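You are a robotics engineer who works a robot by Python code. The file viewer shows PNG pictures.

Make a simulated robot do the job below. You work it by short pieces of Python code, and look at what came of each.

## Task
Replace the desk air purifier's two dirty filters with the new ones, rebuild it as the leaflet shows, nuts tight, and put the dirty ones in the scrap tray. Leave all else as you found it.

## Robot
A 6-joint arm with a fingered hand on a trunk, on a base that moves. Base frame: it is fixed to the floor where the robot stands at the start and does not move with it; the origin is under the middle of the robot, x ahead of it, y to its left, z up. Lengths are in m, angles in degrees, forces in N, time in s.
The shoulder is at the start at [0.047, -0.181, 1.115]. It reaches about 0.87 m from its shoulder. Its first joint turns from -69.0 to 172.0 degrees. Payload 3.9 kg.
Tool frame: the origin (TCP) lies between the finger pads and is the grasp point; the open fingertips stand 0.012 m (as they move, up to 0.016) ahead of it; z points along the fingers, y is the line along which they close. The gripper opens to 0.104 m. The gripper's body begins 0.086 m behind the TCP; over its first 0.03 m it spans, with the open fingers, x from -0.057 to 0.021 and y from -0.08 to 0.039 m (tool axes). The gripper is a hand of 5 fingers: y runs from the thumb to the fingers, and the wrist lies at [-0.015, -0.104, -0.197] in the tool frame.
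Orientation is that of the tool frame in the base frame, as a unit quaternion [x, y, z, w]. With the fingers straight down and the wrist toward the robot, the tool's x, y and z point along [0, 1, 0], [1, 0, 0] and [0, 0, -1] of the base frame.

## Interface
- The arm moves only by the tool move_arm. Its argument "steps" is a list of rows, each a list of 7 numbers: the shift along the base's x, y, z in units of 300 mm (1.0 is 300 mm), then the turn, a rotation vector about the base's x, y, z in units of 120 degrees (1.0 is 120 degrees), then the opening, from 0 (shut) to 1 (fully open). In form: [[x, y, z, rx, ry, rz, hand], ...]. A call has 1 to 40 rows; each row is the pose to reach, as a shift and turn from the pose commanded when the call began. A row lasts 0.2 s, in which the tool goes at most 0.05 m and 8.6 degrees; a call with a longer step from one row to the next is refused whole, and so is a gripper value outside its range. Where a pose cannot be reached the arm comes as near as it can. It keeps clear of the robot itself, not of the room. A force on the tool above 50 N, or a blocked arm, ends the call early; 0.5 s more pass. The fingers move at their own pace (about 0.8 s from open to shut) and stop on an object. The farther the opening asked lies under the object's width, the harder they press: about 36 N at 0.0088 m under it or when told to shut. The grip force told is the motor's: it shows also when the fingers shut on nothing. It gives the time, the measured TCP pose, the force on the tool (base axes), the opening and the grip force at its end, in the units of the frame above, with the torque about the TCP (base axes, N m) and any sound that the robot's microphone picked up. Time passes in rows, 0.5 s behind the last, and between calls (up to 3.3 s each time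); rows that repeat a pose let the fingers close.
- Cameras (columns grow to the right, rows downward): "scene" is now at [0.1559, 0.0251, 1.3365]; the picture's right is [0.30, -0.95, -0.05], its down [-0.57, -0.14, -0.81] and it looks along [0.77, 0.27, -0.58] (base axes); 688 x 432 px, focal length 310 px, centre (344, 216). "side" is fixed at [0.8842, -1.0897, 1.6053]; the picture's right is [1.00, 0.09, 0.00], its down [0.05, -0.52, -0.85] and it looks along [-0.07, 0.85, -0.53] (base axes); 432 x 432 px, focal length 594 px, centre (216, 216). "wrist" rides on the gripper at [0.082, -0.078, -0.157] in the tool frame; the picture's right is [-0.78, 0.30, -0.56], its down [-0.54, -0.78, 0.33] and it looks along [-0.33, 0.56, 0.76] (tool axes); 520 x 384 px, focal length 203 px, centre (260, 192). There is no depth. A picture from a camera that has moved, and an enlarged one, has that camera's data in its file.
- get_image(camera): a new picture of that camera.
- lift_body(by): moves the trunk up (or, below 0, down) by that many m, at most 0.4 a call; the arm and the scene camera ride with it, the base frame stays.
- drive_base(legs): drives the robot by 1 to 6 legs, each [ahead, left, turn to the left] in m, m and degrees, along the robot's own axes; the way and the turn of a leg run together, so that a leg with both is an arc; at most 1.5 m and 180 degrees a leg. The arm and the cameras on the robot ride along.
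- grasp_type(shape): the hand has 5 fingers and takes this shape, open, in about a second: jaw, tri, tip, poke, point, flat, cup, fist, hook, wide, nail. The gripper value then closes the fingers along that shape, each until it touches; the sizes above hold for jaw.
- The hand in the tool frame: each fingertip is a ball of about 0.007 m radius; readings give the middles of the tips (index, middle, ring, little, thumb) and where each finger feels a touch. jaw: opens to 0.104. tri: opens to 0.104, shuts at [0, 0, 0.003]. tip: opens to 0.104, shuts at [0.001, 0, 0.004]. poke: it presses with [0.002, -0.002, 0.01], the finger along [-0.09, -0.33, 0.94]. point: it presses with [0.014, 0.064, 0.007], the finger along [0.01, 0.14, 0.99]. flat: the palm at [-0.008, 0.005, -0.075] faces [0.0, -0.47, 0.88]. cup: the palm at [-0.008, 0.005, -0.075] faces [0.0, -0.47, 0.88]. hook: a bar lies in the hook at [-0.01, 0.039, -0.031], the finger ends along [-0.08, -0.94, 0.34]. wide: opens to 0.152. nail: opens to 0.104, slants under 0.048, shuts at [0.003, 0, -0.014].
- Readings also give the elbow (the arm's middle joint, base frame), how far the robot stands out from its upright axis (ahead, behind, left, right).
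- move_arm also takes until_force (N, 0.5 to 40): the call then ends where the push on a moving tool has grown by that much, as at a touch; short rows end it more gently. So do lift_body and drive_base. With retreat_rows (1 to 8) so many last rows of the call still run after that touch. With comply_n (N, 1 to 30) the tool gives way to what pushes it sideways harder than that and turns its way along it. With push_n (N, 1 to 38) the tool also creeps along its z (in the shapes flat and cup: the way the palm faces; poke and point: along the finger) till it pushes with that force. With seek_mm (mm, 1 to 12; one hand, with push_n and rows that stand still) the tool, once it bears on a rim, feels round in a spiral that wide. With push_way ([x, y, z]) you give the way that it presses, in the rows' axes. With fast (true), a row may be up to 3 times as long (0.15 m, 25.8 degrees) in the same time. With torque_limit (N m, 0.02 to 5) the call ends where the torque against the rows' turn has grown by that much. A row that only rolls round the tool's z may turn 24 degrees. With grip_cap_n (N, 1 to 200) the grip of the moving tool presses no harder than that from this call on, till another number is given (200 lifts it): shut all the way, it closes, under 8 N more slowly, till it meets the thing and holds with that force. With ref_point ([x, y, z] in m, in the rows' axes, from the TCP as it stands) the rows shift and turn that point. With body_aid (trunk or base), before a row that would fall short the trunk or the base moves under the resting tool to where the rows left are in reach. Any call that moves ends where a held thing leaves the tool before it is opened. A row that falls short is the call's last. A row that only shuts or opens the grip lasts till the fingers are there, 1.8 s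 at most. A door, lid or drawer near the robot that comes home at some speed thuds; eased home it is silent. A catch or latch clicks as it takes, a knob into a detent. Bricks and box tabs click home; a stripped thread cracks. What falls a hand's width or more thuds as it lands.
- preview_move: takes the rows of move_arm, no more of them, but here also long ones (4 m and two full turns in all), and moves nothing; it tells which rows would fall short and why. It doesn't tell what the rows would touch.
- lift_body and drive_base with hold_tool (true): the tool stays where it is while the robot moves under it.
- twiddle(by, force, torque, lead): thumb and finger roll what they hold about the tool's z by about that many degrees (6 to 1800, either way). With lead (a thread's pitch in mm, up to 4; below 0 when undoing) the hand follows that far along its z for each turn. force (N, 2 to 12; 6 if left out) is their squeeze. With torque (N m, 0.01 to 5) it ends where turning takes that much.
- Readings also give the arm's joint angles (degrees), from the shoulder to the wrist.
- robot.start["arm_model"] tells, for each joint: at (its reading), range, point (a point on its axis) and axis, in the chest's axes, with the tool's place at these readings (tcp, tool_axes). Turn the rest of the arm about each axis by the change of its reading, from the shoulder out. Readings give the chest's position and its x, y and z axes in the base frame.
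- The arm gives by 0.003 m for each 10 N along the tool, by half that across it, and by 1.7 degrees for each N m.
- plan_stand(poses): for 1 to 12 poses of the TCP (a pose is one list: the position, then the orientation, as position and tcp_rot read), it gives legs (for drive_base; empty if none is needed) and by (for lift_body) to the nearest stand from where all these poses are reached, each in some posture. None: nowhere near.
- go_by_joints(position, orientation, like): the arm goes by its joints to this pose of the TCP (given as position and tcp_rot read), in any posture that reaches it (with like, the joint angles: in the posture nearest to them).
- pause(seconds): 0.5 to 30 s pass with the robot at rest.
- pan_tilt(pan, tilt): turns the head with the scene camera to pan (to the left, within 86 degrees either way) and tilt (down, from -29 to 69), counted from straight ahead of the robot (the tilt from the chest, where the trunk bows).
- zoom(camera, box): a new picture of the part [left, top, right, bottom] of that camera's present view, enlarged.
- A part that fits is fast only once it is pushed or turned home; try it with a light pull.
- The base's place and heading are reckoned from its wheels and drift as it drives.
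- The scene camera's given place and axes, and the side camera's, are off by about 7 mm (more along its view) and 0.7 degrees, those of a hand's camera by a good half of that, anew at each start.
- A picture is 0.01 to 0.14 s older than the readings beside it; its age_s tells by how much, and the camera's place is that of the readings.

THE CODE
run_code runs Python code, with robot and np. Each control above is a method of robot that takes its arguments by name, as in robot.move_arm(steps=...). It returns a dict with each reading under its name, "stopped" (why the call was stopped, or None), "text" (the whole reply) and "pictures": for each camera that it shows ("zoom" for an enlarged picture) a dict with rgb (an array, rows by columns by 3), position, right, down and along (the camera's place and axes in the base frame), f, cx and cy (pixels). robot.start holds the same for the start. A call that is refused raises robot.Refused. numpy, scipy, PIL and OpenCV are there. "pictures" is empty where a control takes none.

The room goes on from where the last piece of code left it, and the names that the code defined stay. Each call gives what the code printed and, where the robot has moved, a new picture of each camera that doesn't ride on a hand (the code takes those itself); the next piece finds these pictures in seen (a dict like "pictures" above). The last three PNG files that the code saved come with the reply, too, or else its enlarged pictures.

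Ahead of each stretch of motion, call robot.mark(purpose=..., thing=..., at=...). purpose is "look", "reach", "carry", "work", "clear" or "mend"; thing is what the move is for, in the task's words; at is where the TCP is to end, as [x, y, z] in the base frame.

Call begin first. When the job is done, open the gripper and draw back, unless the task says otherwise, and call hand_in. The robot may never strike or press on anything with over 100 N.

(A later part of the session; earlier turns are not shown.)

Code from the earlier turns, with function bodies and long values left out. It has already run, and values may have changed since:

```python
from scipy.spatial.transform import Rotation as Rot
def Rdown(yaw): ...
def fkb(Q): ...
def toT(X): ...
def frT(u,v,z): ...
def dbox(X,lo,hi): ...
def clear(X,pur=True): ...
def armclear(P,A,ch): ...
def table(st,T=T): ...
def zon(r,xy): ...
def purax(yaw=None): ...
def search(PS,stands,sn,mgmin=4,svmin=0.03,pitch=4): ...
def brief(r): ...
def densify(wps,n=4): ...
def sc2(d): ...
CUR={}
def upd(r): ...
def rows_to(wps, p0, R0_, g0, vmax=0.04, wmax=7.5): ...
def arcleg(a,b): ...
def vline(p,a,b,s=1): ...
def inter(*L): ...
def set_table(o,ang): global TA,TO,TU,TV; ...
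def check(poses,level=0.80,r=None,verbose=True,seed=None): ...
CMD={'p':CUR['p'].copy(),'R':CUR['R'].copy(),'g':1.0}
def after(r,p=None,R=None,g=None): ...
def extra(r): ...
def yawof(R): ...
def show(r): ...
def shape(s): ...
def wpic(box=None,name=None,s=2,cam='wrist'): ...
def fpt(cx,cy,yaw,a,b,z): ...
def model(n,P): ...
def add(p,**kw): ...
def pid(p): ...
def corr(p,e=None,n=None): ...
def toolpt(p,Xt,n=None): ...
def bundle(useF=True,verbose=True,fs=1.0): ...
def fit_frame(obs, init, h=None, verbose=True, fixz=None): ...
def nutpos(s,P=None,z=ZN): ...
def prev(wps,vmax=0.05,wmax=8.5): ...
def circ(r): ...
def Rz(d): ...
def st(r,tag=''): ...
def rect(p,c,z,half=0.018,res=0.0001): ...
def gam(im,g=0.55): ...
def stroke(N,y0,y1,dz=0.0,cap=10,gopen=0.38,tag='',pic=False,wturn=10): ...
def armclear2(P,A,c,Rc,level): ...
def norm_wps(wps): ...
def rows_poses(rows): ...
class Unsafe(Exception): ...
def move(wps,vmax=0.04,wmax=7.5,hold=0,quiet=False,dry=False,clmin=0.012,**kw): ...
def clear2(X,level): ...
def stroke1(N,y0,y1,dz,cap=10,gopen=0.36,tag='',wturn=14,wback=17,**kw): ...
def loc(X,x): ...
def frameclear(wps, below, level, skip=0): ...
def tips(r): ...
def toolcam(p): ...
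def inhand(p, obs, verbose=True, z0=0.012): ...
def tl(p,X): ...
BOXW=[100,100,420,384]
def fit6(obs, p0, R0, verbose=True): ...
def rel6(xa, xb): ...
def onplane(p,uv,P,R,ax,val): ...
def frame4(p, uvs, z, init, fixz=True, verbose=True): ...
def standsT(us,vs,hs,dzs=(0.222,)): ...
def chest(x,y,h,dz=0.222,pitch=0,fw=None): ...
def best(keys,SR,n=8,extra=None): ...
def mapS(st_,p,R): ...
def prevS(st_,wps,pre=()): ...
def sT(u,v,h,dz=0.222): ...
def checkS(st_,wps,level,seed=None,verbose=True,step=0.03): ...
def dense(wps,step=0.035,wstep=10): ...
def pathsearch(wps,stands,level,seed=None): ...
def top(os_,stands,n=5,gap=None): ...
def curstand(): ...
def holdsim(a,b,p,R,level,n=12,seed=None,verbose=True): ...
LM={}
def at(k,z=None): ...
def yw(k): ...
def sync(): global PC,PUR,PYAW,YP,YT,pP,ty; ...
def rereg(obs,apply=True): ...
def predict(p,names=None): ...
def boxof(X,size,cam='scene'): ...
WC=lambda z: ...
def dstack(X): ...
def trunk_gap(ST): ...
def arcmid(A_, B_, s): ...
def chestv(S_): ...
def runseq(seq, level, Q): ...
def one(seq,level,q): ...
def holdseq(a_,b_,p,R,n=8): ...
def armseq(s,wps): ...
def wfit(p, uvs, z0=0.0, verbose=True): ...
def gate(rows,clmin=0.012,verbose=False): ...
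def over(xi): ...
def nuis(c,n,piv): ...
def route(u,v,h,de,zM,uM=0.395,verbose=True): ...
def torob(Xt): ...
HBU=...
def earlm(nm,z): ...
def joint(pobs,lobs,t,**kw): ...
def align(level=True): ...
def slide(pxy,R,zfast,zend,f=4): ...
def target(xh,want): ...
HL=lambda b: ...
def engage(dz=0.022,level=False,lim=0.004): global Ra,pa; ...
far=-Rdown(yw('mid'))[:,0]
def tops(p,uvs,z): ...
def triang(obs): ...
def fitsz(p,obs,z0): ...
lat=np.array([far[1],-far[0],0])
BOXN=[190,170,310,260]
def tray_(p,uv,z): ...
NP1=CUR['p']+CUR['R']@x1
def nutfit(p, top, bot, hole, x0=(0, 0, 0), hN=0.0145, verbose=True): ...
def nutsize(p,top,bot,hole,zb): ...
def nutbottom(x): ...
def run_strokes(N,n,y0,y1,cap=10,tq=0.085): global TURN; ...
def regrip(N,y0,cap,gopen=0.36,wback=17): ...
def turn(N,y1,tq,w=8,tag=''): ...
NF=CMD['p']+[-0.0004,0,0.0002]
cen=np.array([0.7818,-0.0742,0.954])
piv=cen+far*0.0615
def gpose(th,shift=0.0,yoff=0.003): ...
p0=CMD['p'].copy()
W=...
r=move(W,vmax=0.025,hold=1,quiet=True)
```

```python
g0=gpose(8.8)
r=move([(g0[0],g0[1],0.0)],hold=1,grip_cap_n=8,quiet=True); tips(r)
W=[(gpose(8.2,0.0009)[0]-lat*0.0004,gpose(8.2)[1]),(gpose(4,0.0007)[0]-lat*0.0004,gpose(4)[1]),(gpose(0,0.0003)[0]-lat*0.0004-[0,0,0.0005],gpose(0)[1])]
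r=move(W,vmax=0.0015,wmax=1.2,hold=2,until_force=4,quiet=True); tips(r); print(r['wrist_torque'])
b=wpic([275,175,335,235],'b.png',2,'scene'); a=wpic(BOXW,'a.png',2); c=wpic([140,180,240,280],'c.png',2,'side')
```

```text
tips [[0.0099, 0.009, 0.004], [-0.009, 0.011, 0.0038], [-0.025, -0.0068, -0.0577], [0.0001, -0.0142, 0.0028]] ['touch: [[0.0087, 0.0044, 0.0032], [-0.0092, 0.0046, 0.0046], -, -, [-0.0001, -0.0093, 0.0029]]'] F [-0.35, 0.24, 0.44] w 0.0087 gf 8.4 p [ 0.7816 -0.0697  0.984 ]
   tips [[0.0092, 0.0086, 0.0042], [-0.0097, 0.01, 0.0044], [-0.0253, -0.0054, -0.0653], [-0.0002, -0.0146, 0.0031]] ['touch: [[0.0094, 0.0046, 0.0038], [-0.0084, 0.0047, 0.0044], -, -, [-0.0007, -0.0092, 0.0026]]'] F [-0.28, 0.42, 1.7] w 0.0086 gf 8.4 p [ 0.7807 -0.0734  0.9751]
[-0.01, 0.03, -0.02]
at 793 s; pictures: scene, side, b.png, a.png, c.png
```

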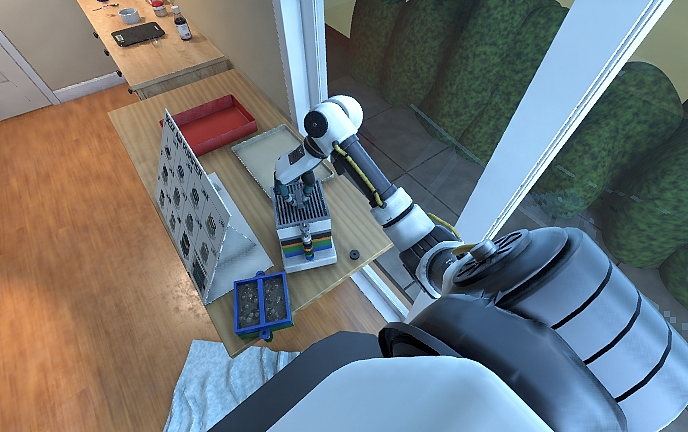

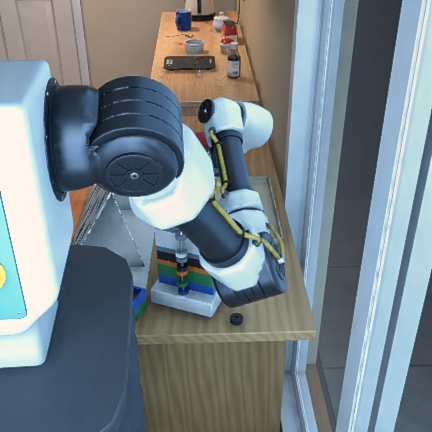

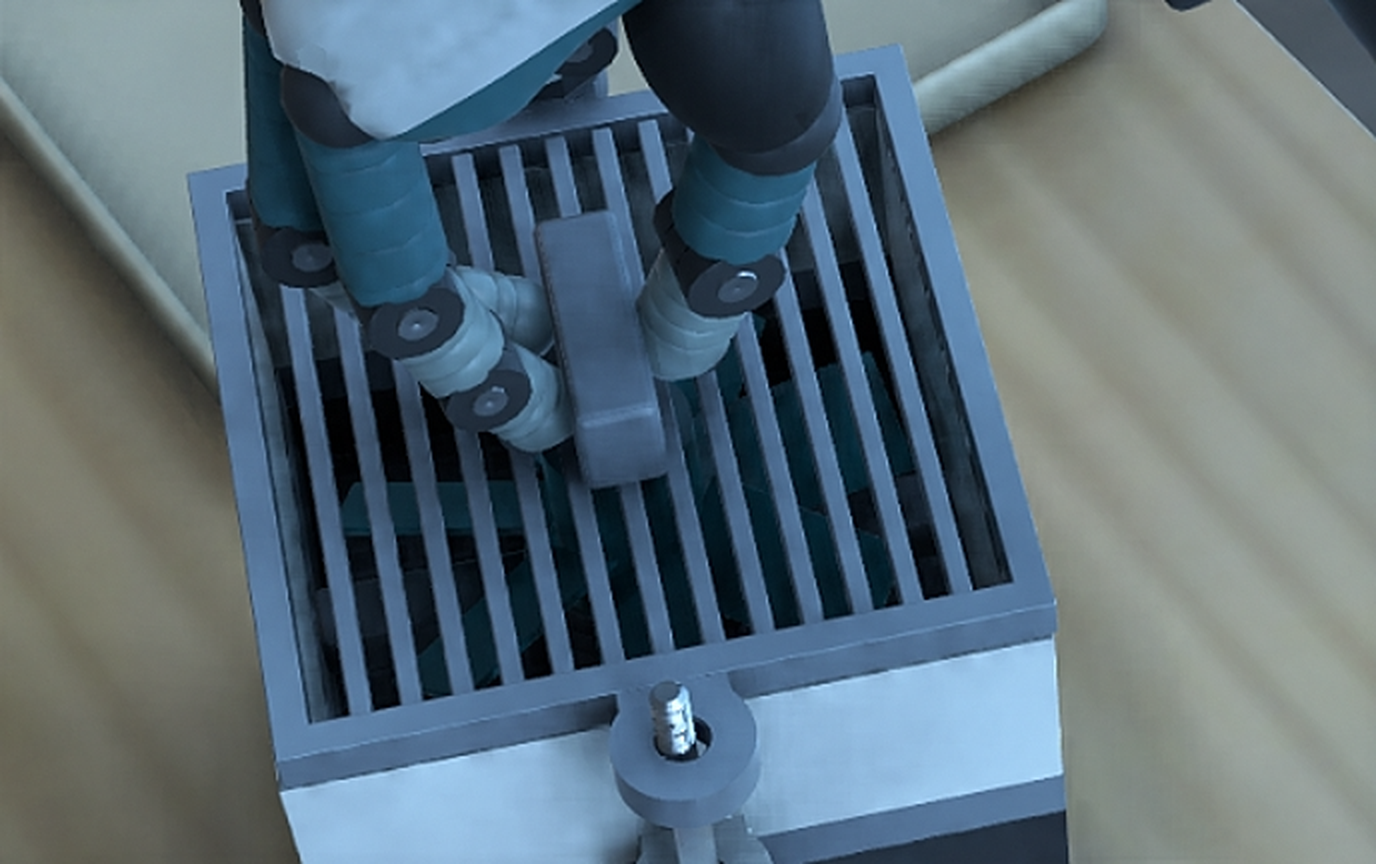

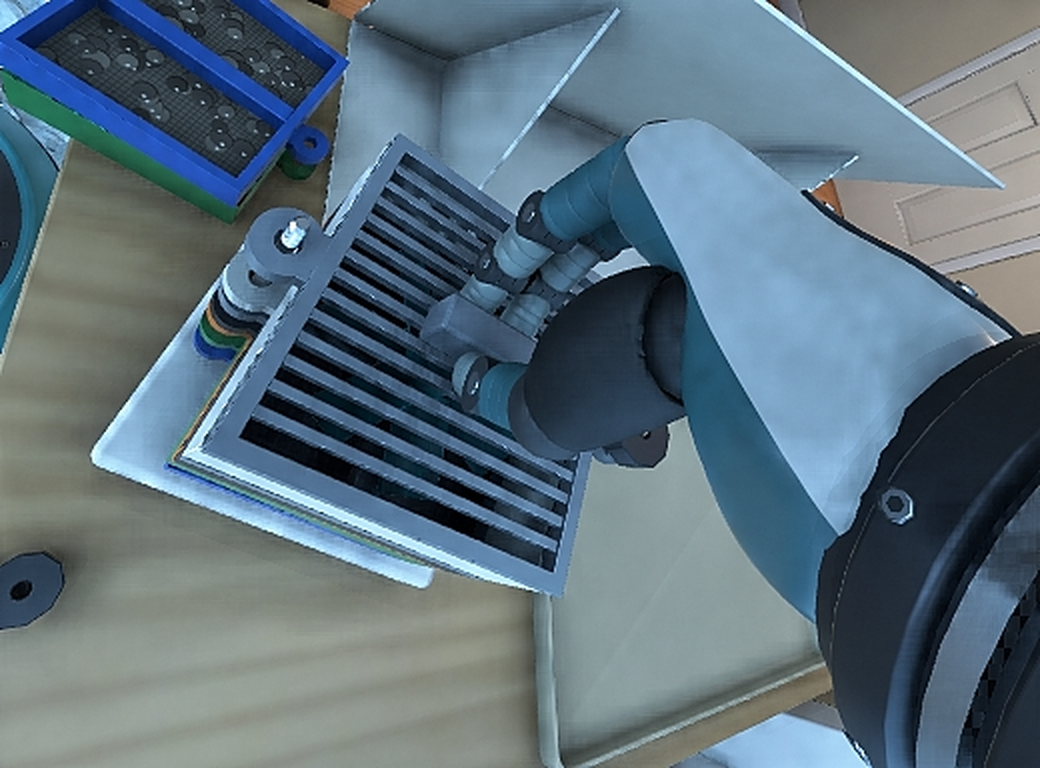

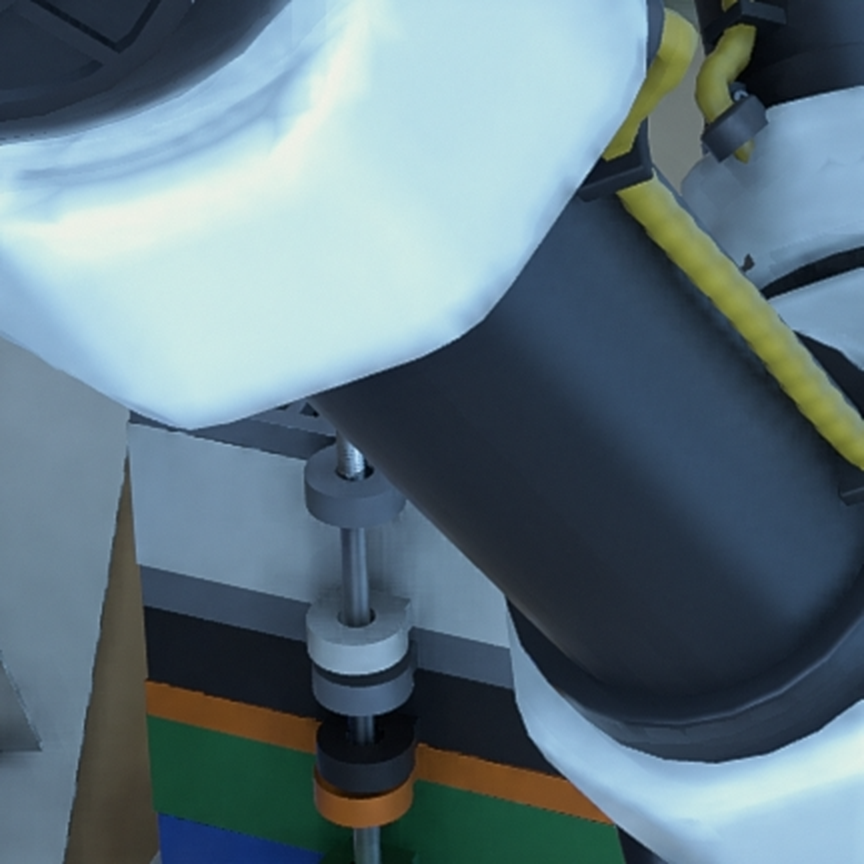

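```python
p0=CMD['p'].copy(); Rr=CMD['R'].copy(); YN=80
N1=NP1.copy(); N1[2]=0.794
W0=[(p0,Rr,0.3),(p0+[0,0,0.028],Rr,0.32)]
W=[(frT(0.35,0.16,1.003),Rdown(140),0.34),(frT(0.432,0.16,0.988),Rdown(103),0.38),(frT(0.44,0.10,0.905),Rdown(88),0.42),(frT(0.398,0.040,0.838),Rdown(YN+1),0.44),(N1+[0,0,0.02],Rdown(YN),0.44)]
ok=move(W0+W+[(N1,Rdown(YN))],dry=True); assert ok
robot.mark(purpose='clear',thing='grille',at=[float(p0[0]),float(p0[1]),1.003])
r=move(W0,quiet=True)
robot.mark(purpose='reach',thing='nut',at=[float(v) for v in N1])
r=move(W,hold=1); tips(r)
a=wpic(BOXN,'a.png'); b=wpic(HBU,'b.png',2,'scene'); HR4=wpic([288,205,323,240],'c.png',2,'scene')
```

```text
True err 0.0000 cl 0.037 mg 15.6 sv 0.078 | every row is in reach 18 rows
t 799.4 p [ 0.8683 -0.1882  0.8143] yaw 79.9 z-axis [ 0.006 -0.001 -1.   ] F [0.0, 0.0, 0.2] T [-0.02, -0.01, 0.03] w 0.0432 gf 0.2 q [-19.8, 16.8, 0.0, 108.3, -0.3, -53.8, 26.6]
    fingertips: [[0.0086, 0.0295, 0.0048], [-0.0091, 0.0294, 0.0045], [-0.0247, -0.0067, -0.056], [-0.0367, -0.0076, -0.0602], [-0.0001, -0.03, 0.0027]]
    joints allow a turn about the tool's z of: [50.0, -140.0]
   tips [[0.0086, 0.0295, 0.0048], [-0.0091, 0.0294, 0.0045], [-0.0247, -0.0067, -0.056], [-0.0001, -0.03, 0.0027]] [] F [0.0, 0.0, 0.2] w 0.0432 gf 0.2 p [ 0.8683 -0.1882  0.8143]
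at 799 s; pictures: scene, side, a.png, b.png, c.png
```

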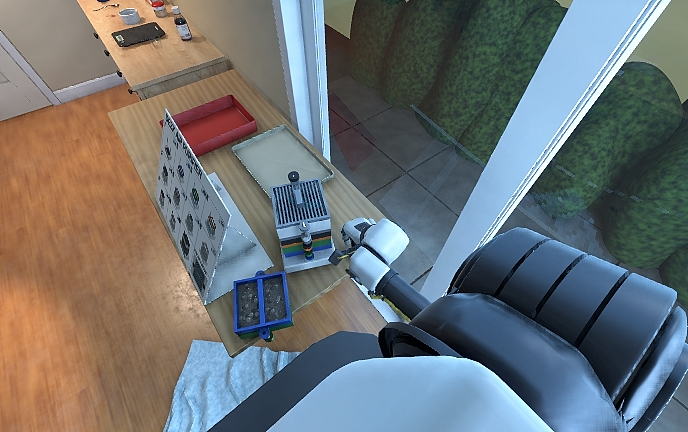

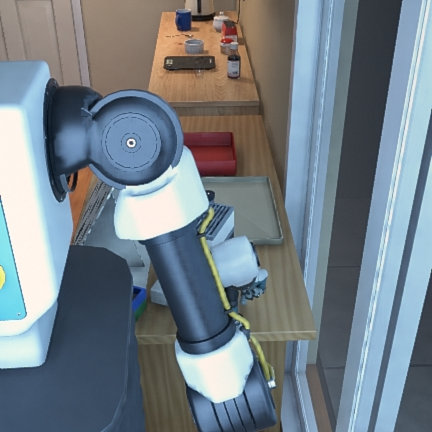

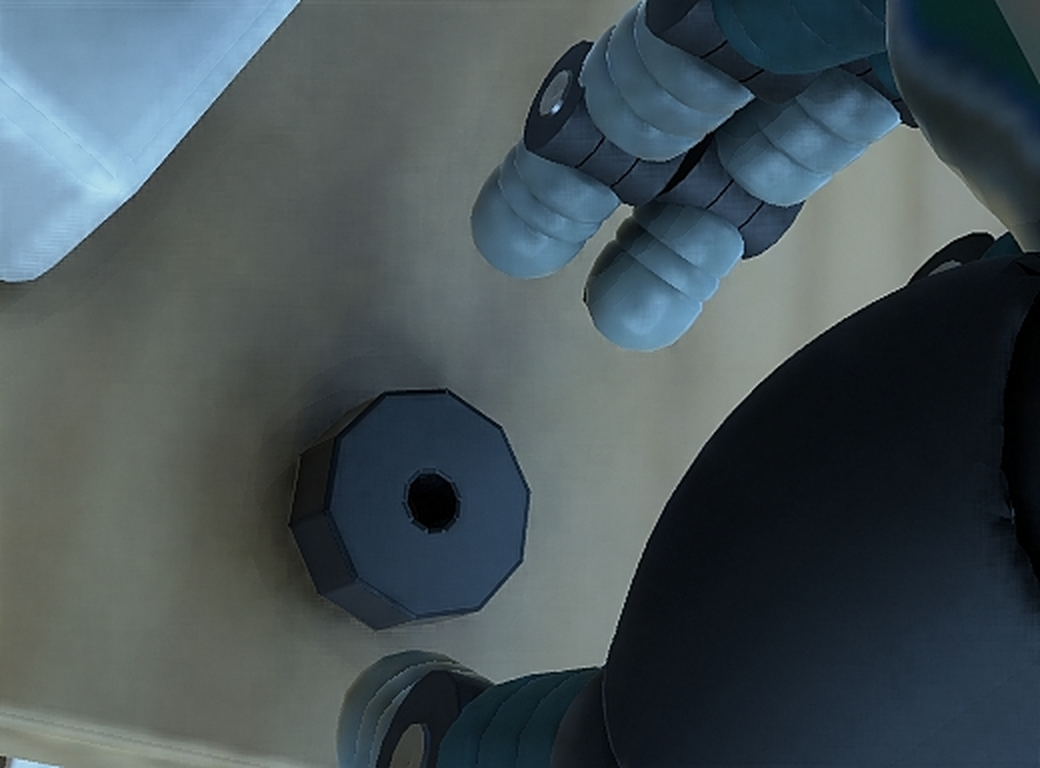

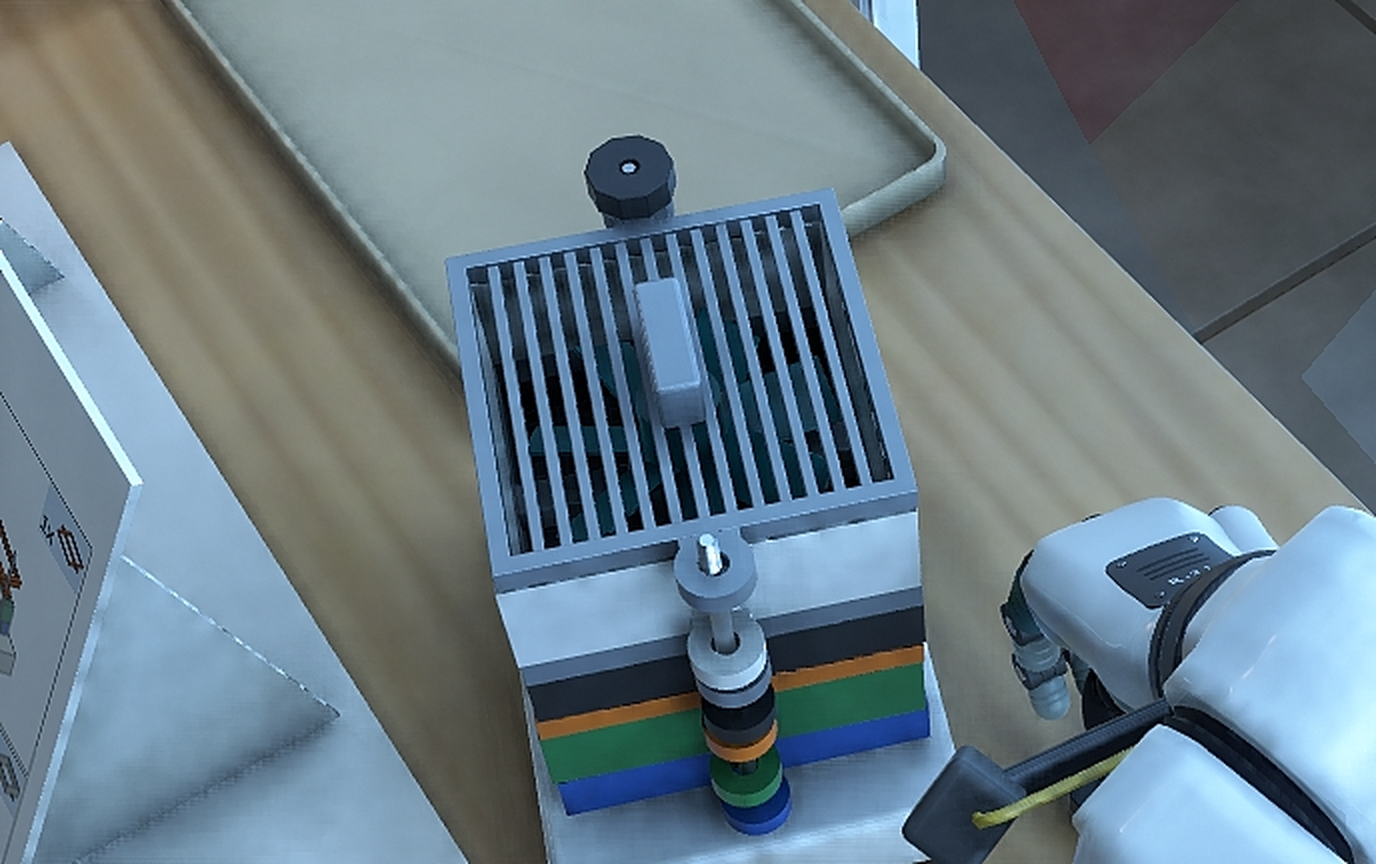

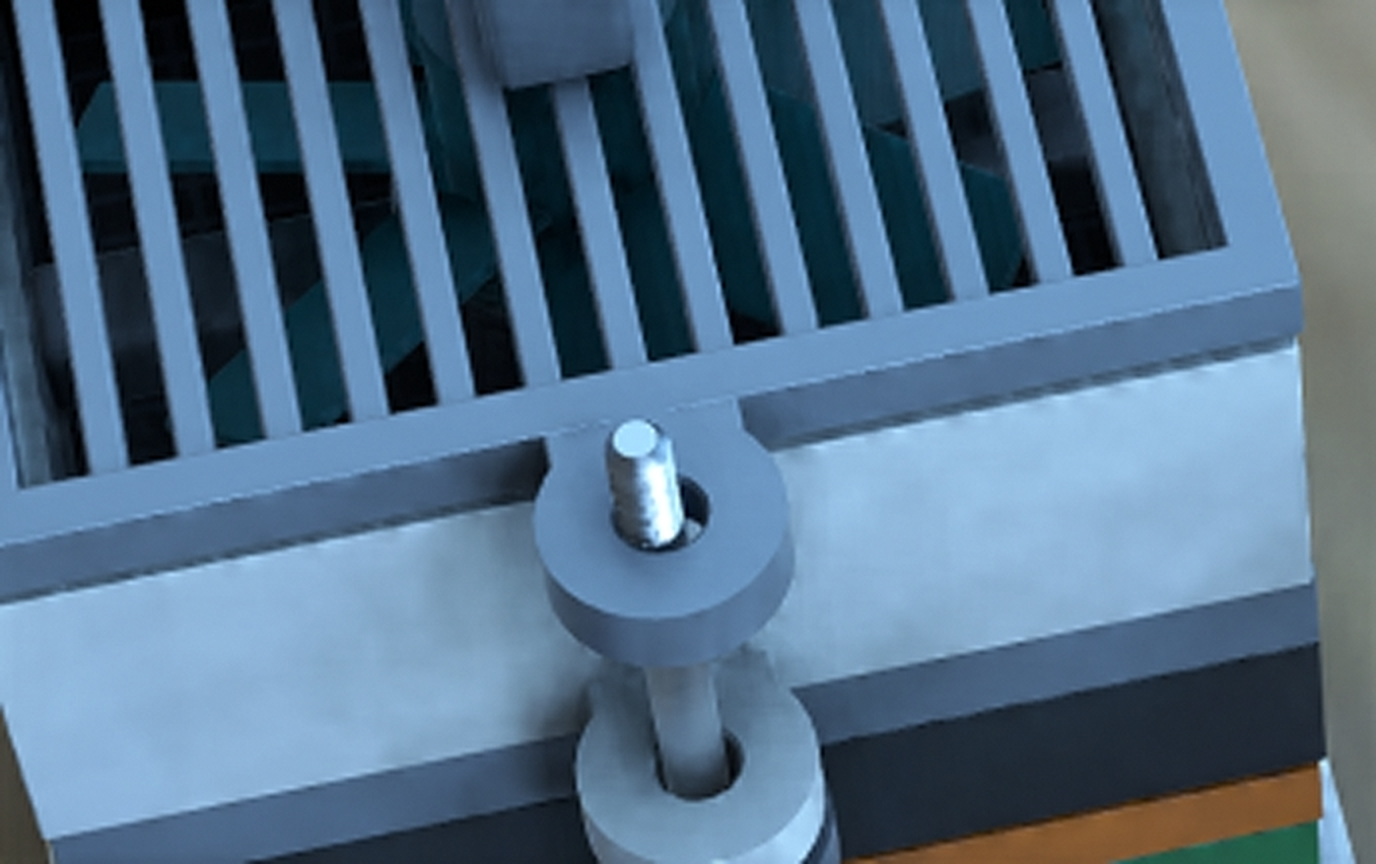

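```python
x1=tray_(a,(432,500),CUR['p'][2]-0.7942); print(x1)
Xn=CUR['p']+CUR['R']@x1; G=Xn+(CMD['p']-CUR['p'])*[0.5,0.5,0]; G[2]=0.7937; YN=78
r=move([(G+[0,0,0.008],Rdown(YN),0.38),(G,Rdown(YN),0.36)],vmax=0.015,hold=1,quiet=True); tips(r)
r=move([(G,Rdown(YN),0.0)],hold=2,grip_cap_n=10,quiet=True); st(r); tips(r)
RNr=frT(*LM['rod_near'])+[-0.0016,0.0006,0]; robot.mark(purpose='carry',thing='nut',at=[float(RNr[0]),float(RNr[1]),0.98])
YR=178; Pn=RNr+[0.0005,0,0]; Pn[2]=0.9955
W=[(G+[0,0,0.022],Rdown(YN)),(frT(0.385,0.02,0.87),Rdown(88)),(frT(0.375,0.025,0.94),Rdown(102)),(frT(0.35,0.04,1.003),Rdown(122)),(frT(0.305,0.068,1.008),Rdown(150)),(Pn+[0,0,0.009],Rdown(YR-4)),(Pn,Rdown(YR))]
move(W,dry='v')
```

```text
[ 0.0003 -0.0007  0.0201]
   tips [[0.0091, 0.0246, 0.0031], [-0.0087, 0.0249, 0.0032], [-0.0247, -0.0067, -0.056], [-0.0006, -0.0229, 0.0018]] [] F [0.5, -0.5, 0.5] w 0.037 gf 0.1 p [ 0.8675 -0.1885  0.7944]
 t 802 p [ 0.8676 -0.1886  0.7945] yaw 78 c [-0.0006 -0.0008] R 0.0189 nut [ 0.868  -0.1895] F [0.01, -0.11, 0.03] Tz -0.01 w 0.0197 gf 10.1  []
   tips [[0.0095, 0.0152, 0.0038], [-0.0084, 0.0164, 0.0041], [-0.0258, -0.0072, -0.0603], [0.0, -0.0197, 0.0035]] ['touch: [[0.0057, 0.0111, 0.0037], [-0.0071, 0.0115, 0.0047], -, -, [-0.0009, -0.0131, 0.0023]]'] F [0.01, -0.11, 0.03] w 0.0197 gf 10.1 p [ 0.8676 -0.1886  0.7945]
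[0.382 0.029 0.816] [-20.  16.   0. 108.  -1. -54.  29.] elT [ 0.34 -0.38  1.04] err 0.000 cl 0.078 mg 36 sv 0.109
[0.383 0.025 0.843] [-22.  21.   0. 114.   4. -56.  26.] elT [ 0.37 -0.39  1.05] err 0.000 cl 0.090 mg 30 sv 0.100
[0.385 0.02  0.87 ] [-25.  28.   0. 119.  10. -58.  25.] elT [ 0.4  -0.4   1.07] err 0.000 cl 0.104 mg 25 sv 0.084
[0.38  0.022 0.905] [-26.  36.   0. 125.  18. -59.  24.] elT [ 0.44 -0.39  1.09] err 0.000 cl 0.063 mg 19 sv 0.064
[0.375 0.025 0.94 ] [-28.  48.   0. 130.  25. -57.  27.] elT [ 0.49 -0.38  1.14] err 0.000 cl 0.013 mg 14 sv 0.042
[0.367 0.03  0.961] [-29.  56.   0. 132.  32. -54.  26.] elT [ 0.52 -0.36  1.17] err 0.000 cl -0.016 mg 12 sv 0.030
[0.358 0.035 0.982] [-30.  67.   0. 133.  38. -48.  27.] elT [ 0.55 -0.34  1.22] err 0.000 cl -0.044 mg 11 sv 0.015
[0.35  0.04  1.003] [-25.  69.   0. 135.  49. -50.  17.] elT [ 0.55 -0.32  1.23] err 0.015 cl -0.048 mg 9 sv 0.004
[0.339 0.047 1.004] [-19.  64.   0. 133.  55. -55.   6.] elT [ 0.54 -0.32  1.2 ] err 0.000 cl -0.036 mg 11 sv 0.024
[0.328 0.054 1.006] [-12.  56.   0. 131.  60. -65.  -7.] elT [ 0.52 -0.31  1.16] err 0.000 cl -0.012 mg 13 sv 0.038
[0.316 0.061 1.007] [ -5.  49.   0. 129.  64. -74. -16.] elT [ 0.5  -0.29  1.13] err 0.000 cl 0.011 mg 15 sv 0.048
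[0.305 0.068 1.008] [  0.  44.   0. 126.  66. -82. -25.] elT [ 0.47 -0.27  1.11] err 0.000 cl 0.036 mg 18 sv 0.057
[0.297 0.072 1.007] [  4.  40.   0. 124.  68. -88. -31.] elT [ 0.45 -0.25  1.1 ] err 0.000 cl 0.047 mg 20 sv 0.063
[0.29  0.076 1.006] [  7.  36.   0. 121.  69. -93. -37.] elT [ 0.44 -0.24  1.09] err 0.000 cl 0.058 mg 22 sv 0.069
[0.282 0.079 1.005] [ 10.  33.   0. 119.  69. -99. -43.] elT [ 0.42 -0.22  1.08] err 0.000 cl 0.073 mg 16 sv 0.075
[0.274 0.083 1.004] [  13.   29.    0.  116.   69. -104.  -48.] elT [ 0.4  -0.21  1.07] err 0.000 cl 0.089 mg 11 sv 0.080
[0.274 0.083 0.996] [  14.   28.    0.  114.   69. -106.  -53.] elT [ 0.39 -0.2   1.07] err 0.000 cl 0.097 mg 9 sv 0.084
False err 0.0152 cl -0.048 mg 8.9 sv 0.004 | would fall short: row 8 (row 8: the arm can't take that pose from this posture; short by 0.022 m and 6.0 degrees; another posture of the arm reaches the last pose; with body_aid the robot looks for a place from which the rows are in reach) 17 rows
at 802 s; pictures: scene, side
```

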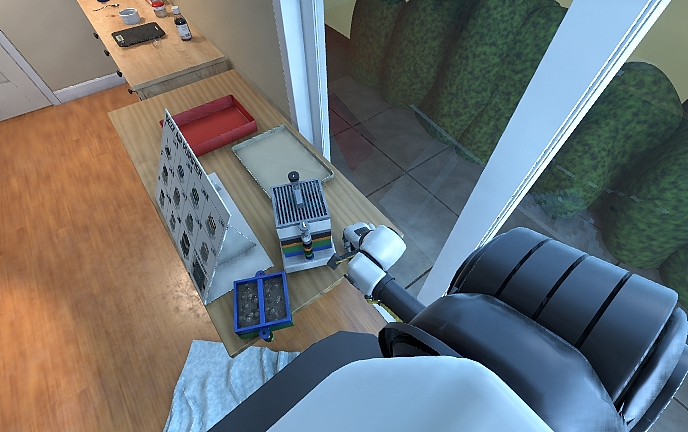

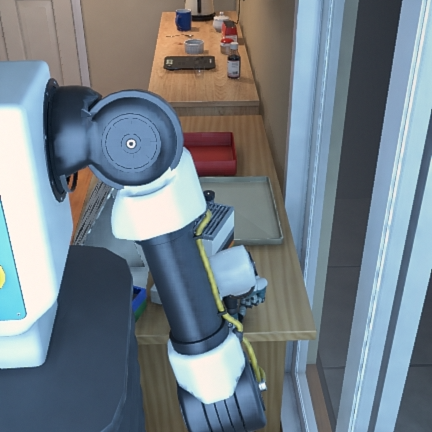

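```python
Wa=[(G+[0,0,0.022],Rdown(YN)),(frT(0.42,0.06,0.85),Rdown(90)),(frT(0.436,0.115,0.91),Rdown(103)),(frT(0.42,0.155,0.992),Rdown(122)),(frT(0.35,0.13,1.008),Rdown(149)),(Pn+[0,0,0.010],Rdown(YR-3)),(Pn,Rdown(YR))]
move(Wa,dry='v')
```

```text
[0.382 0.029 0.816] [-20.  16.   0. 108.  -1. -54.  29.] elT [ 0.34 -0.38  1.04] err 0.000 cl 0.078 mg 36 sv 0.109
[0.401 0.045 0.833] [-18.  24.   0. 108.   8. -54.  24.] elT [ 0.38 -0.37  1.05] err 0.000 cl 0.079 mg 36 sv 0.106
[0.42 0.06 0.85] [-17.  31.   0. 108.  18. -53.  19.] elT [ 0.42 -0.36  1.07] err 0.000 cl 0.089 mg 36 sv 0.100
[0.425 0.078 0.87 ] [-14.  35.   0. 109.  25. -55.  15.] elT [ 0.44 -0.34  1.08] err 0.000 cl 0.072 mg 35 sv 0.095
[0.431 0.097 0.89 ] [-11.  38.   0. 108.  31. -57.  10.] elT [ 0.45 -0.32  1.09] err 0.000 cl 0.057 mg 36 sv 0.090
[0.436 0.115 0.91 ] [ -7.  41.   0. 107.  38. -59.   4.] elT [ 0.46 -0.3   1.09] err 0.000 cl 0.047 mg 37 sv 0.087
[0.431 0.128 0.937] [ -3.  43.   0. 107.  45. -63.  -2.] elT [ 0.47 -0.28  1.1 ] err 0.000 cl 0.037 mg 37 sv 0.081
[0.425 0.142 0.965] [  2.  45.   0. 107.  51. -67.  -8.] elT [ 0.48 -0.26  1.11] err 0.000 cl 0.031 mg 37 sv 0.078
[0.42  0.155 0.992] [  8.  45.   0. 106.  57. -73. -14.] elT [ 0.48 -0.24  1.12] err 0.000 cl 0.021 mg 38 sv 0.077
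[0.403 0.149 0.996] [  9.  45.   0. 107.  60. -76. -19.] elT [ 0.47 -0.23  1.12] err 0.000 cl 0.022 mg 37 sv 0.076
[0.385 0.142 1.   ] [ 10.  44.   0. 108.  63. -79. -24.] elT [ 0.47 -0.23  1.12] err 0.000 cl 0.025 mg 36 sv 0.076
[0.367 0.136 1.004] [ 11.  42.   0. 109.  65. -83. -29.] elT [ 0.46 -0.22  1.11] err 0.000 cl 0.030 mg 32 sv 0.076
[0.35  0.13  1.008] [ 12.  40.   0. 110.  67. -87. -34.] elT [ 0.45 -0.22  1.11] err 0.000 cl 0.037 mg 28 sv 0.078
[0.331 0.118 1.007] [ 12.  38.   0. 112.  69. -91. -38.] elT [ 0.45 -0.22  1.1 ] err 0.000 cl 0.046 mg 24 sv 0.078
[0.312 0.107 1.007] [ 13.  36.   0. 113.  69. -95. -42.] elT [ 0.43 -0.21  1.09] err 0.000 cl 0.057 mg 20 sv 0.079
[0.293 0.095 1.006] [  13.   33.    0.  115.   70. -100.  -45.] elT [ 0.42 -0.21  1.08] err 0.000 cl 0.072 mg 15 sv 0.080
[0.274 0.083 1.006] [  14.   29.    0.  116.   69. -105.  -49.] elT [ 0.4  -0.2   1.07] err 0.000 cl 0.090 mg 10 sv 0.081
[0.274 0.083 0.996] [  14.   28.    0.  114.   69. -106.  -53.] elT [ 0.39 -0.2   1.07] err 0.000 cl 0.097 mg 9 sv 0.084
True err 0.0000 cl 0.021 mg 8.9 sv 0.076 | every row is in reach 18 rows
at 802 s; pictures: scene, side
```

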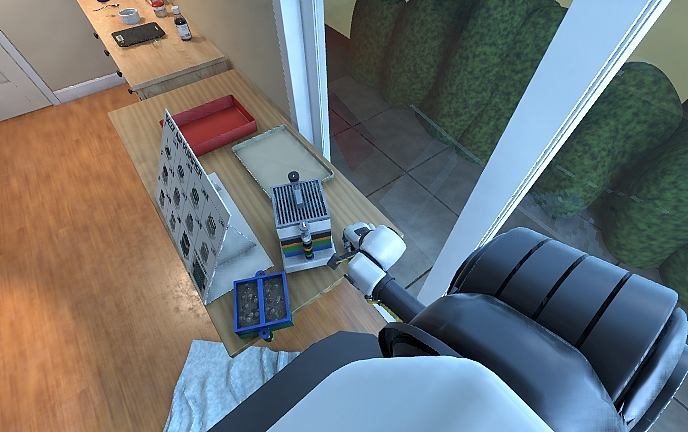

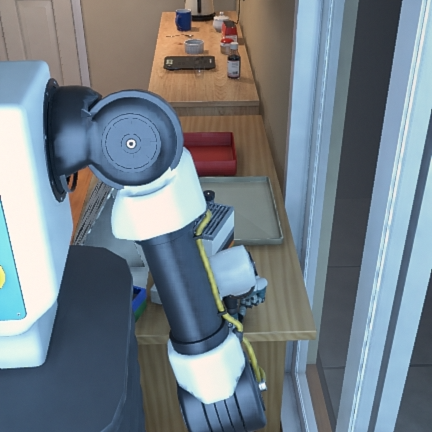

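```python
Wa=[(G+[0,0,0.022],Rdown(YN)),(frT(0.42,0.06,0.85),Rdown(90)),(frT(0.438,0.122,0.908),Rdown(100)),(frT(0.43,0.176,0.986),Rdown(113)),(frT(0.355,0.15,1.006),Rdown(143)),(Pn+[0,0,0.010],Rdown(YR-3)),(Pn,Rdown(YR))]
assert move(Wa,dry=True,clmin=0.028)
r=move(Wa,vmax=0.035,hold=2,quiet=True); st(r)
a=wpic(BOXN,'a.png'); b=wpic([288,205,323,240],'b.png',2,'scene'); c=wpic([160,205,205,250],'c.png',2,'side'); predict(a); predict(b); predict(HR4)
```

```text
True err 0.0000 cl 0.038 mg 8.9 sv 0.081 | every row is in reach 19 rows
 t 807 p [ 0.7585 -0.1422  0.995 ] yaw 178 c [-0.0003 -0.0006] R 0.0186 nut [ 0.7591 -0.1419] F [-0.24, -0.01, -0.01] Tz 0.0 w 0.0205 gf 10.6  []
{'foot_near': (314, 419), 'rod_near': (422, 494), 'foot_rn': (12, 663), 'thr_near': (368, 516), 'ear_blue': (25, 658), 'ear_green': (64, 642), 'top_nl': (641, 280), 'ear_black': (148, 607)}
{'rod_near': (650, 442), 'foot_rf': (572, 201), 'thr_near': (665, 526), 'top_nr': (1289, 363)}
{'rod_near': (646, 436), 'foot_rf': (569, 198), 'thr_near': (661, 520), 'top_nr': (1284, 357)}
at 807 s; pictures: scene, side, a.png, b.png, c.png
```

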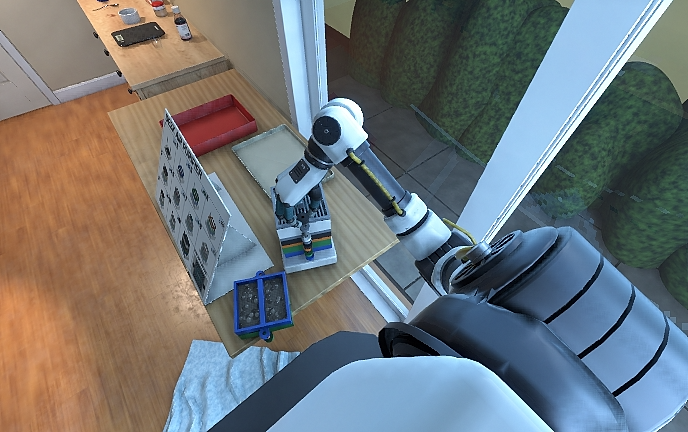

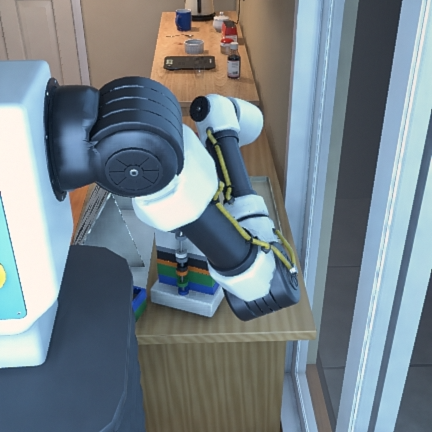

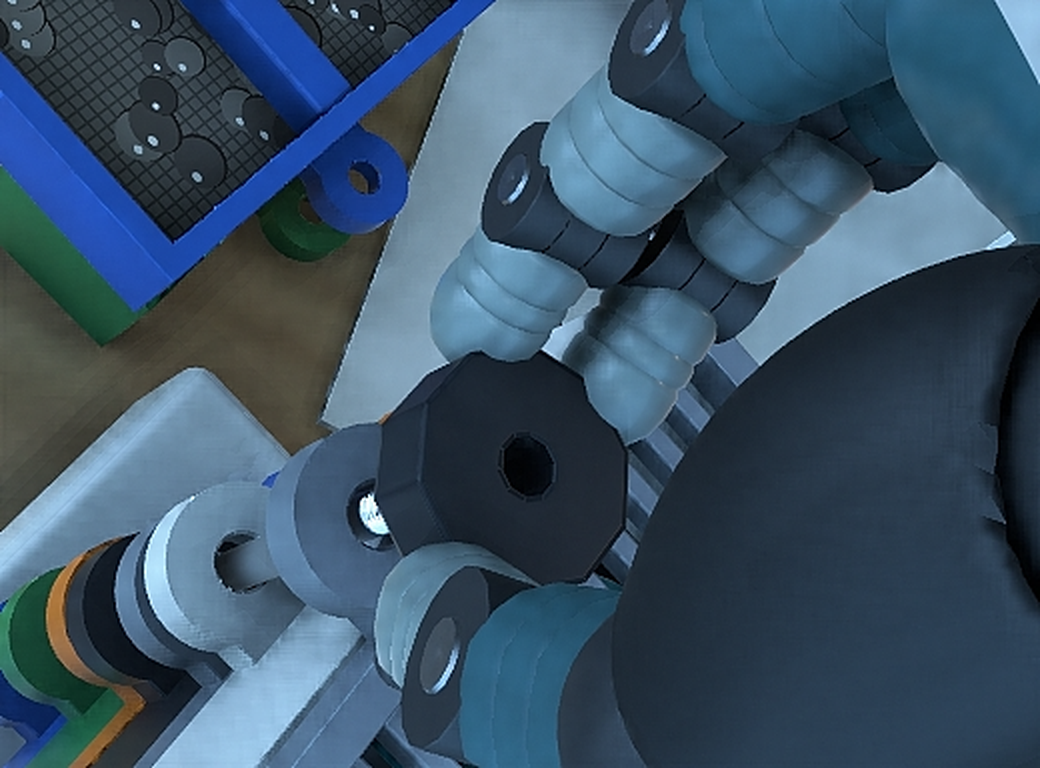

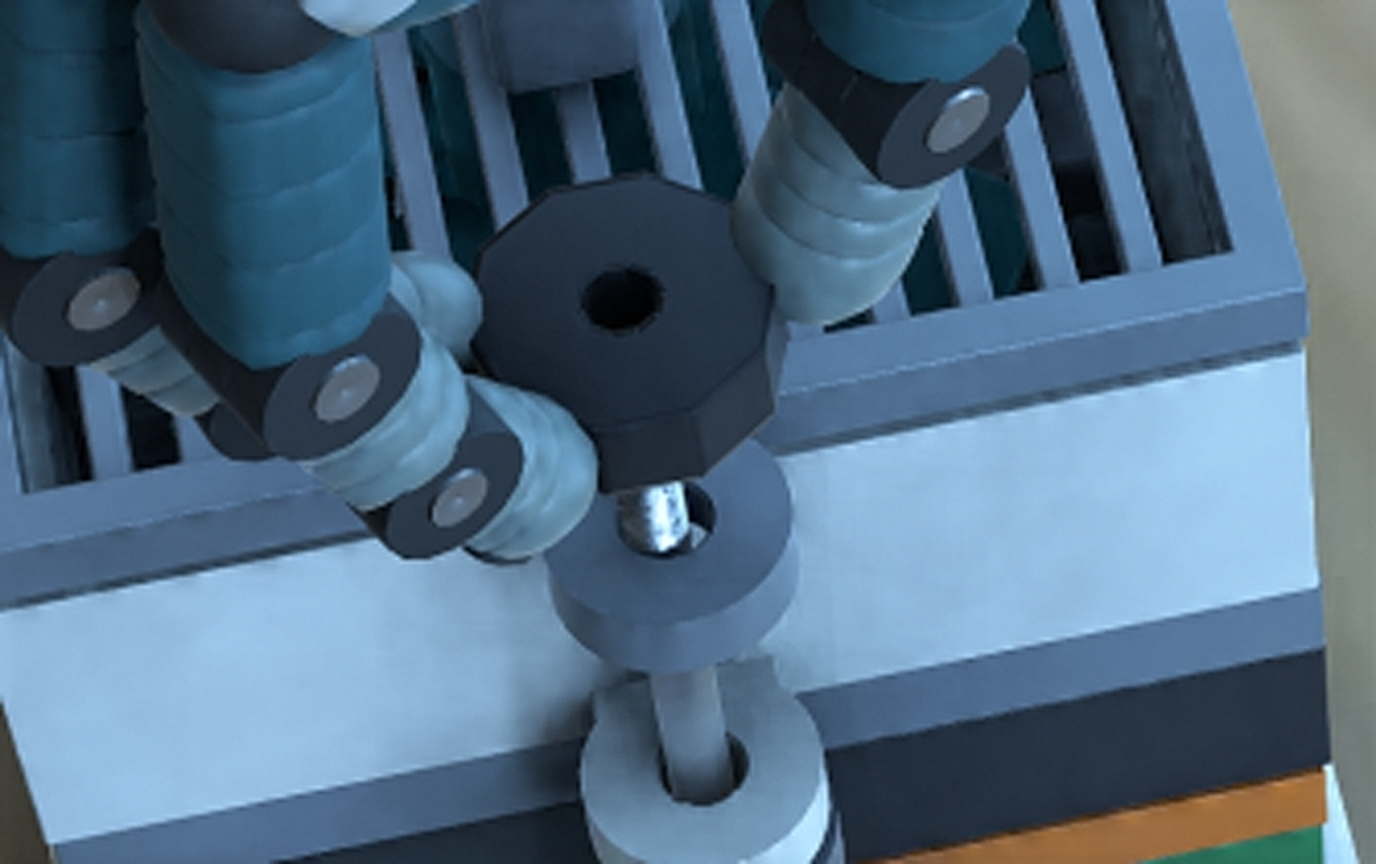

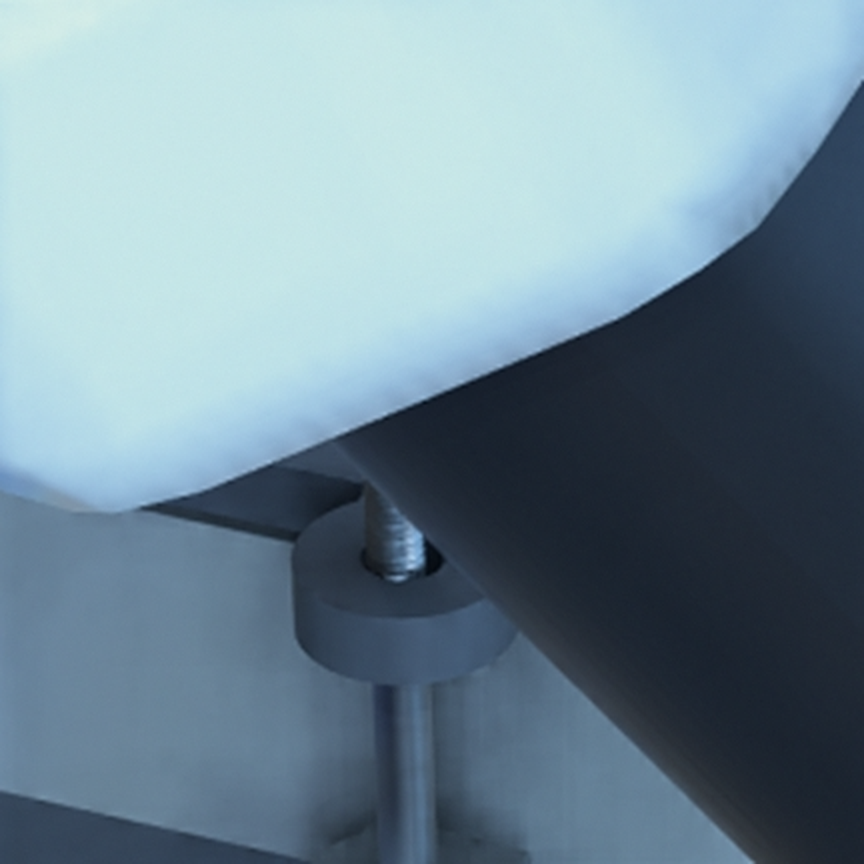

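```python
Pn=CMD['p']-0.0017*far-0.0008*lat; Rn=Rdown(YR)
r=move([(Pn-[0,0,0.003],Rn),(Pn*[1,1,0]+[0,0,0.9795],Rn)],vmax=0.0016,hold=2,until_force=3,quiet=True); st(r); tips(r)
a=wpic(BOXN,'a.png'); b=wpic([288,205,323,240],'b.png',2,'scene')
```

```text
STOPPED stopped in row 13: the force on the tool changed by as much as was asked; the commanded pose now lies on the row's line, as far along as the tool got
 t 810 p [ 0.7571 -0.1417  0.9806] yaw 178 c [-0.0012  0.0001] R 0.0185 nut [ 0.7571 -0.1405] F [-2.4, 1.1, -1.1] Tz 0.0 w 0.0208 gf 10.2 stopped in row 13: the force on the tool changed by as much as was asked; the commanded pose now lies on the row's line, as far along as the tool got []
   tips [[0.0095, 0.0152, 0.0038], [-0.009, 0.0169, 0.0037], [-0.0248, -0.0043, -0.0658], [-0.0001, -0.0184, 0.0025]] ['touch: [[0.0063, 0.0114, 0.0035], [-0.0082, 0.0118, 0.0043], -, -, [-0.0007, -0.0126, 0.0027]]'] F [-2.4, 1.1, -1.1] w 0.0208 gf 10.2 p [ 0.7571 -0.1417  0.9806]
at 810 s; pictures: scene, side, a.png, b.png
```

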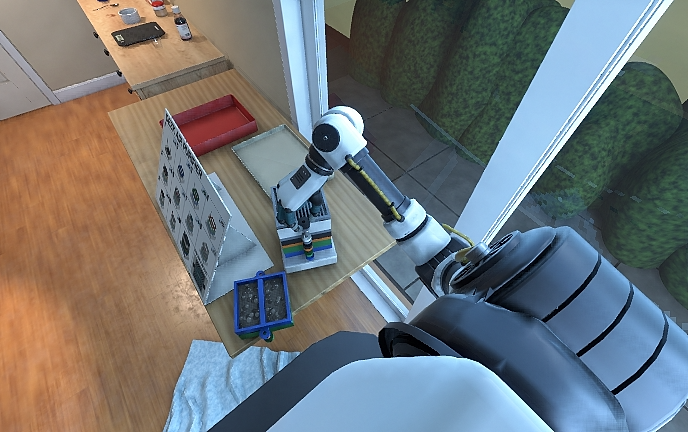

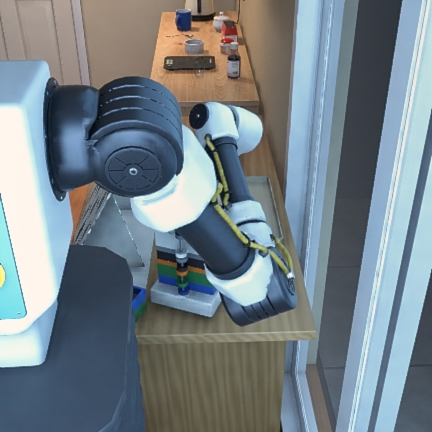

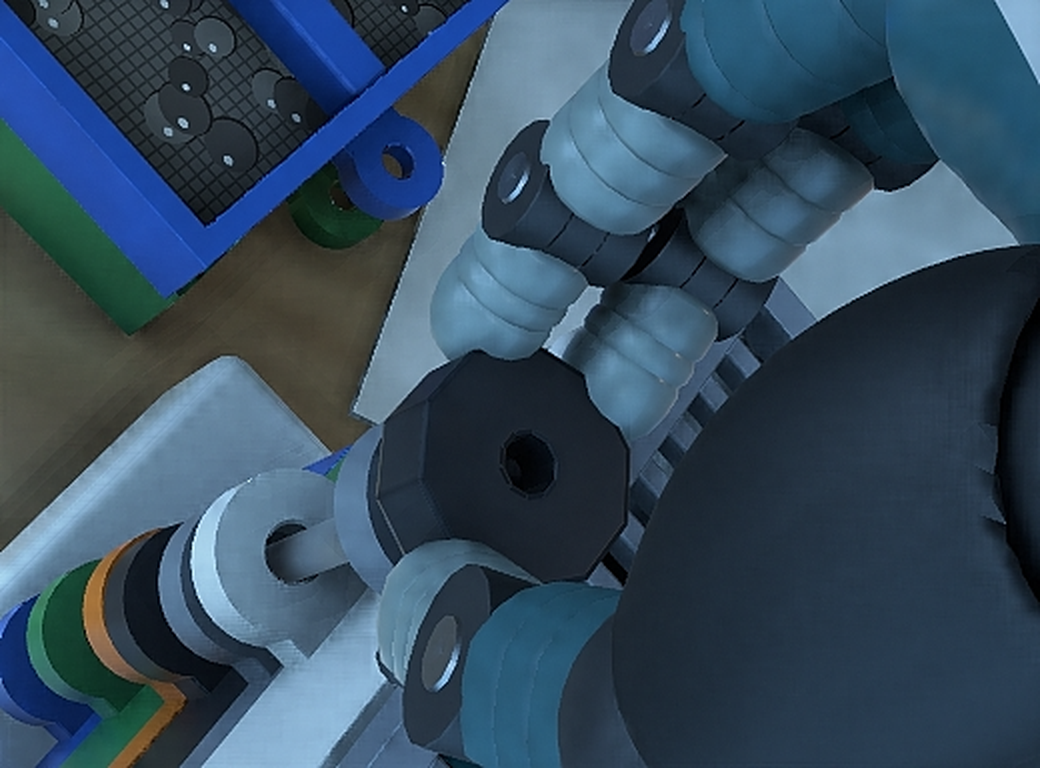

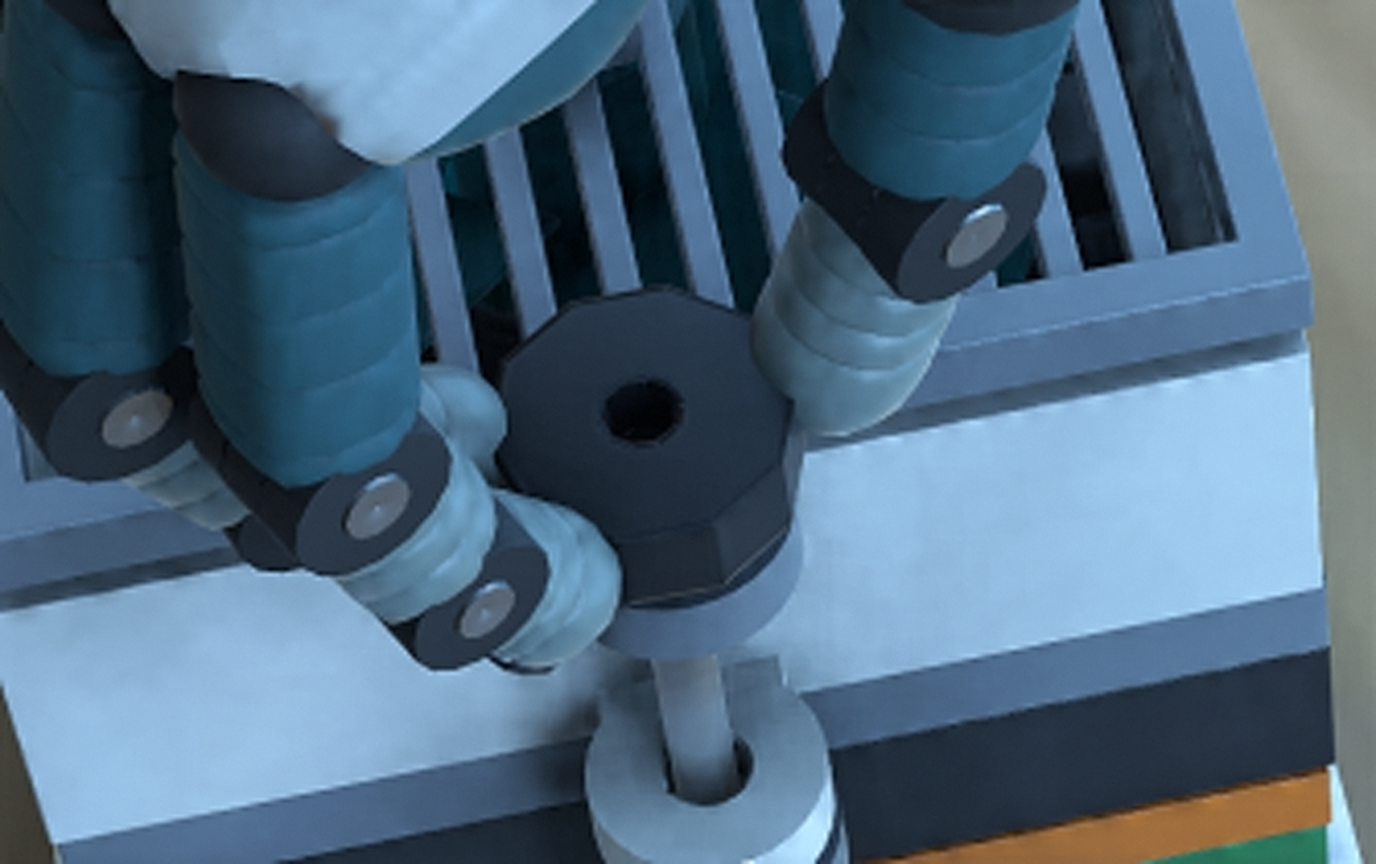

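```python
NN=CMD['p']+np.array([-0.0006,0.0002,0]); robot.mark(purpose='work',thing='nut',at=[float(NN[0]),float(NN[1]),0.976])
assert move([(NN,Rdown(98))],dry=True)
r=move([(NN,Rn),(NN-[0,0,0.0006],Rdown(98))],wmax=10,hold=2,quiet=True,torque_limit=0.12); st(r,'first'); TURN=80
NN=CMD['p']+[0,0,-0.0005]
if not r['stopped']: NN,r=run_strokes(NN,5,182,98)
a=wpic(BOXN,'a.png'); c=wpic([160,205,205,250],'c.png',2,'side')
```

```text
True err 0.0000 cl 0.093 mg 14.9 sv 0.066 | every row is in reach 11 rows
STOPPED stopped in row 9: the torque grew by the amount asked; the commanded pose is now the measured one
first t 812 p [ 0.7566 -0.1412  0.9802] yaw 117 c [-0.0003  0.0002] R 0.0180 nut [ 0.7568 -0.1409] F [-3.9, -1.2, 1.3] Tz -0.02 w 0.0214 gf 9.4 stopped in row 9: the torque grew by the amount asked; the commanded pose is now the measured one []
at 812 s; pictures: scene, side, a.png, c.png
```

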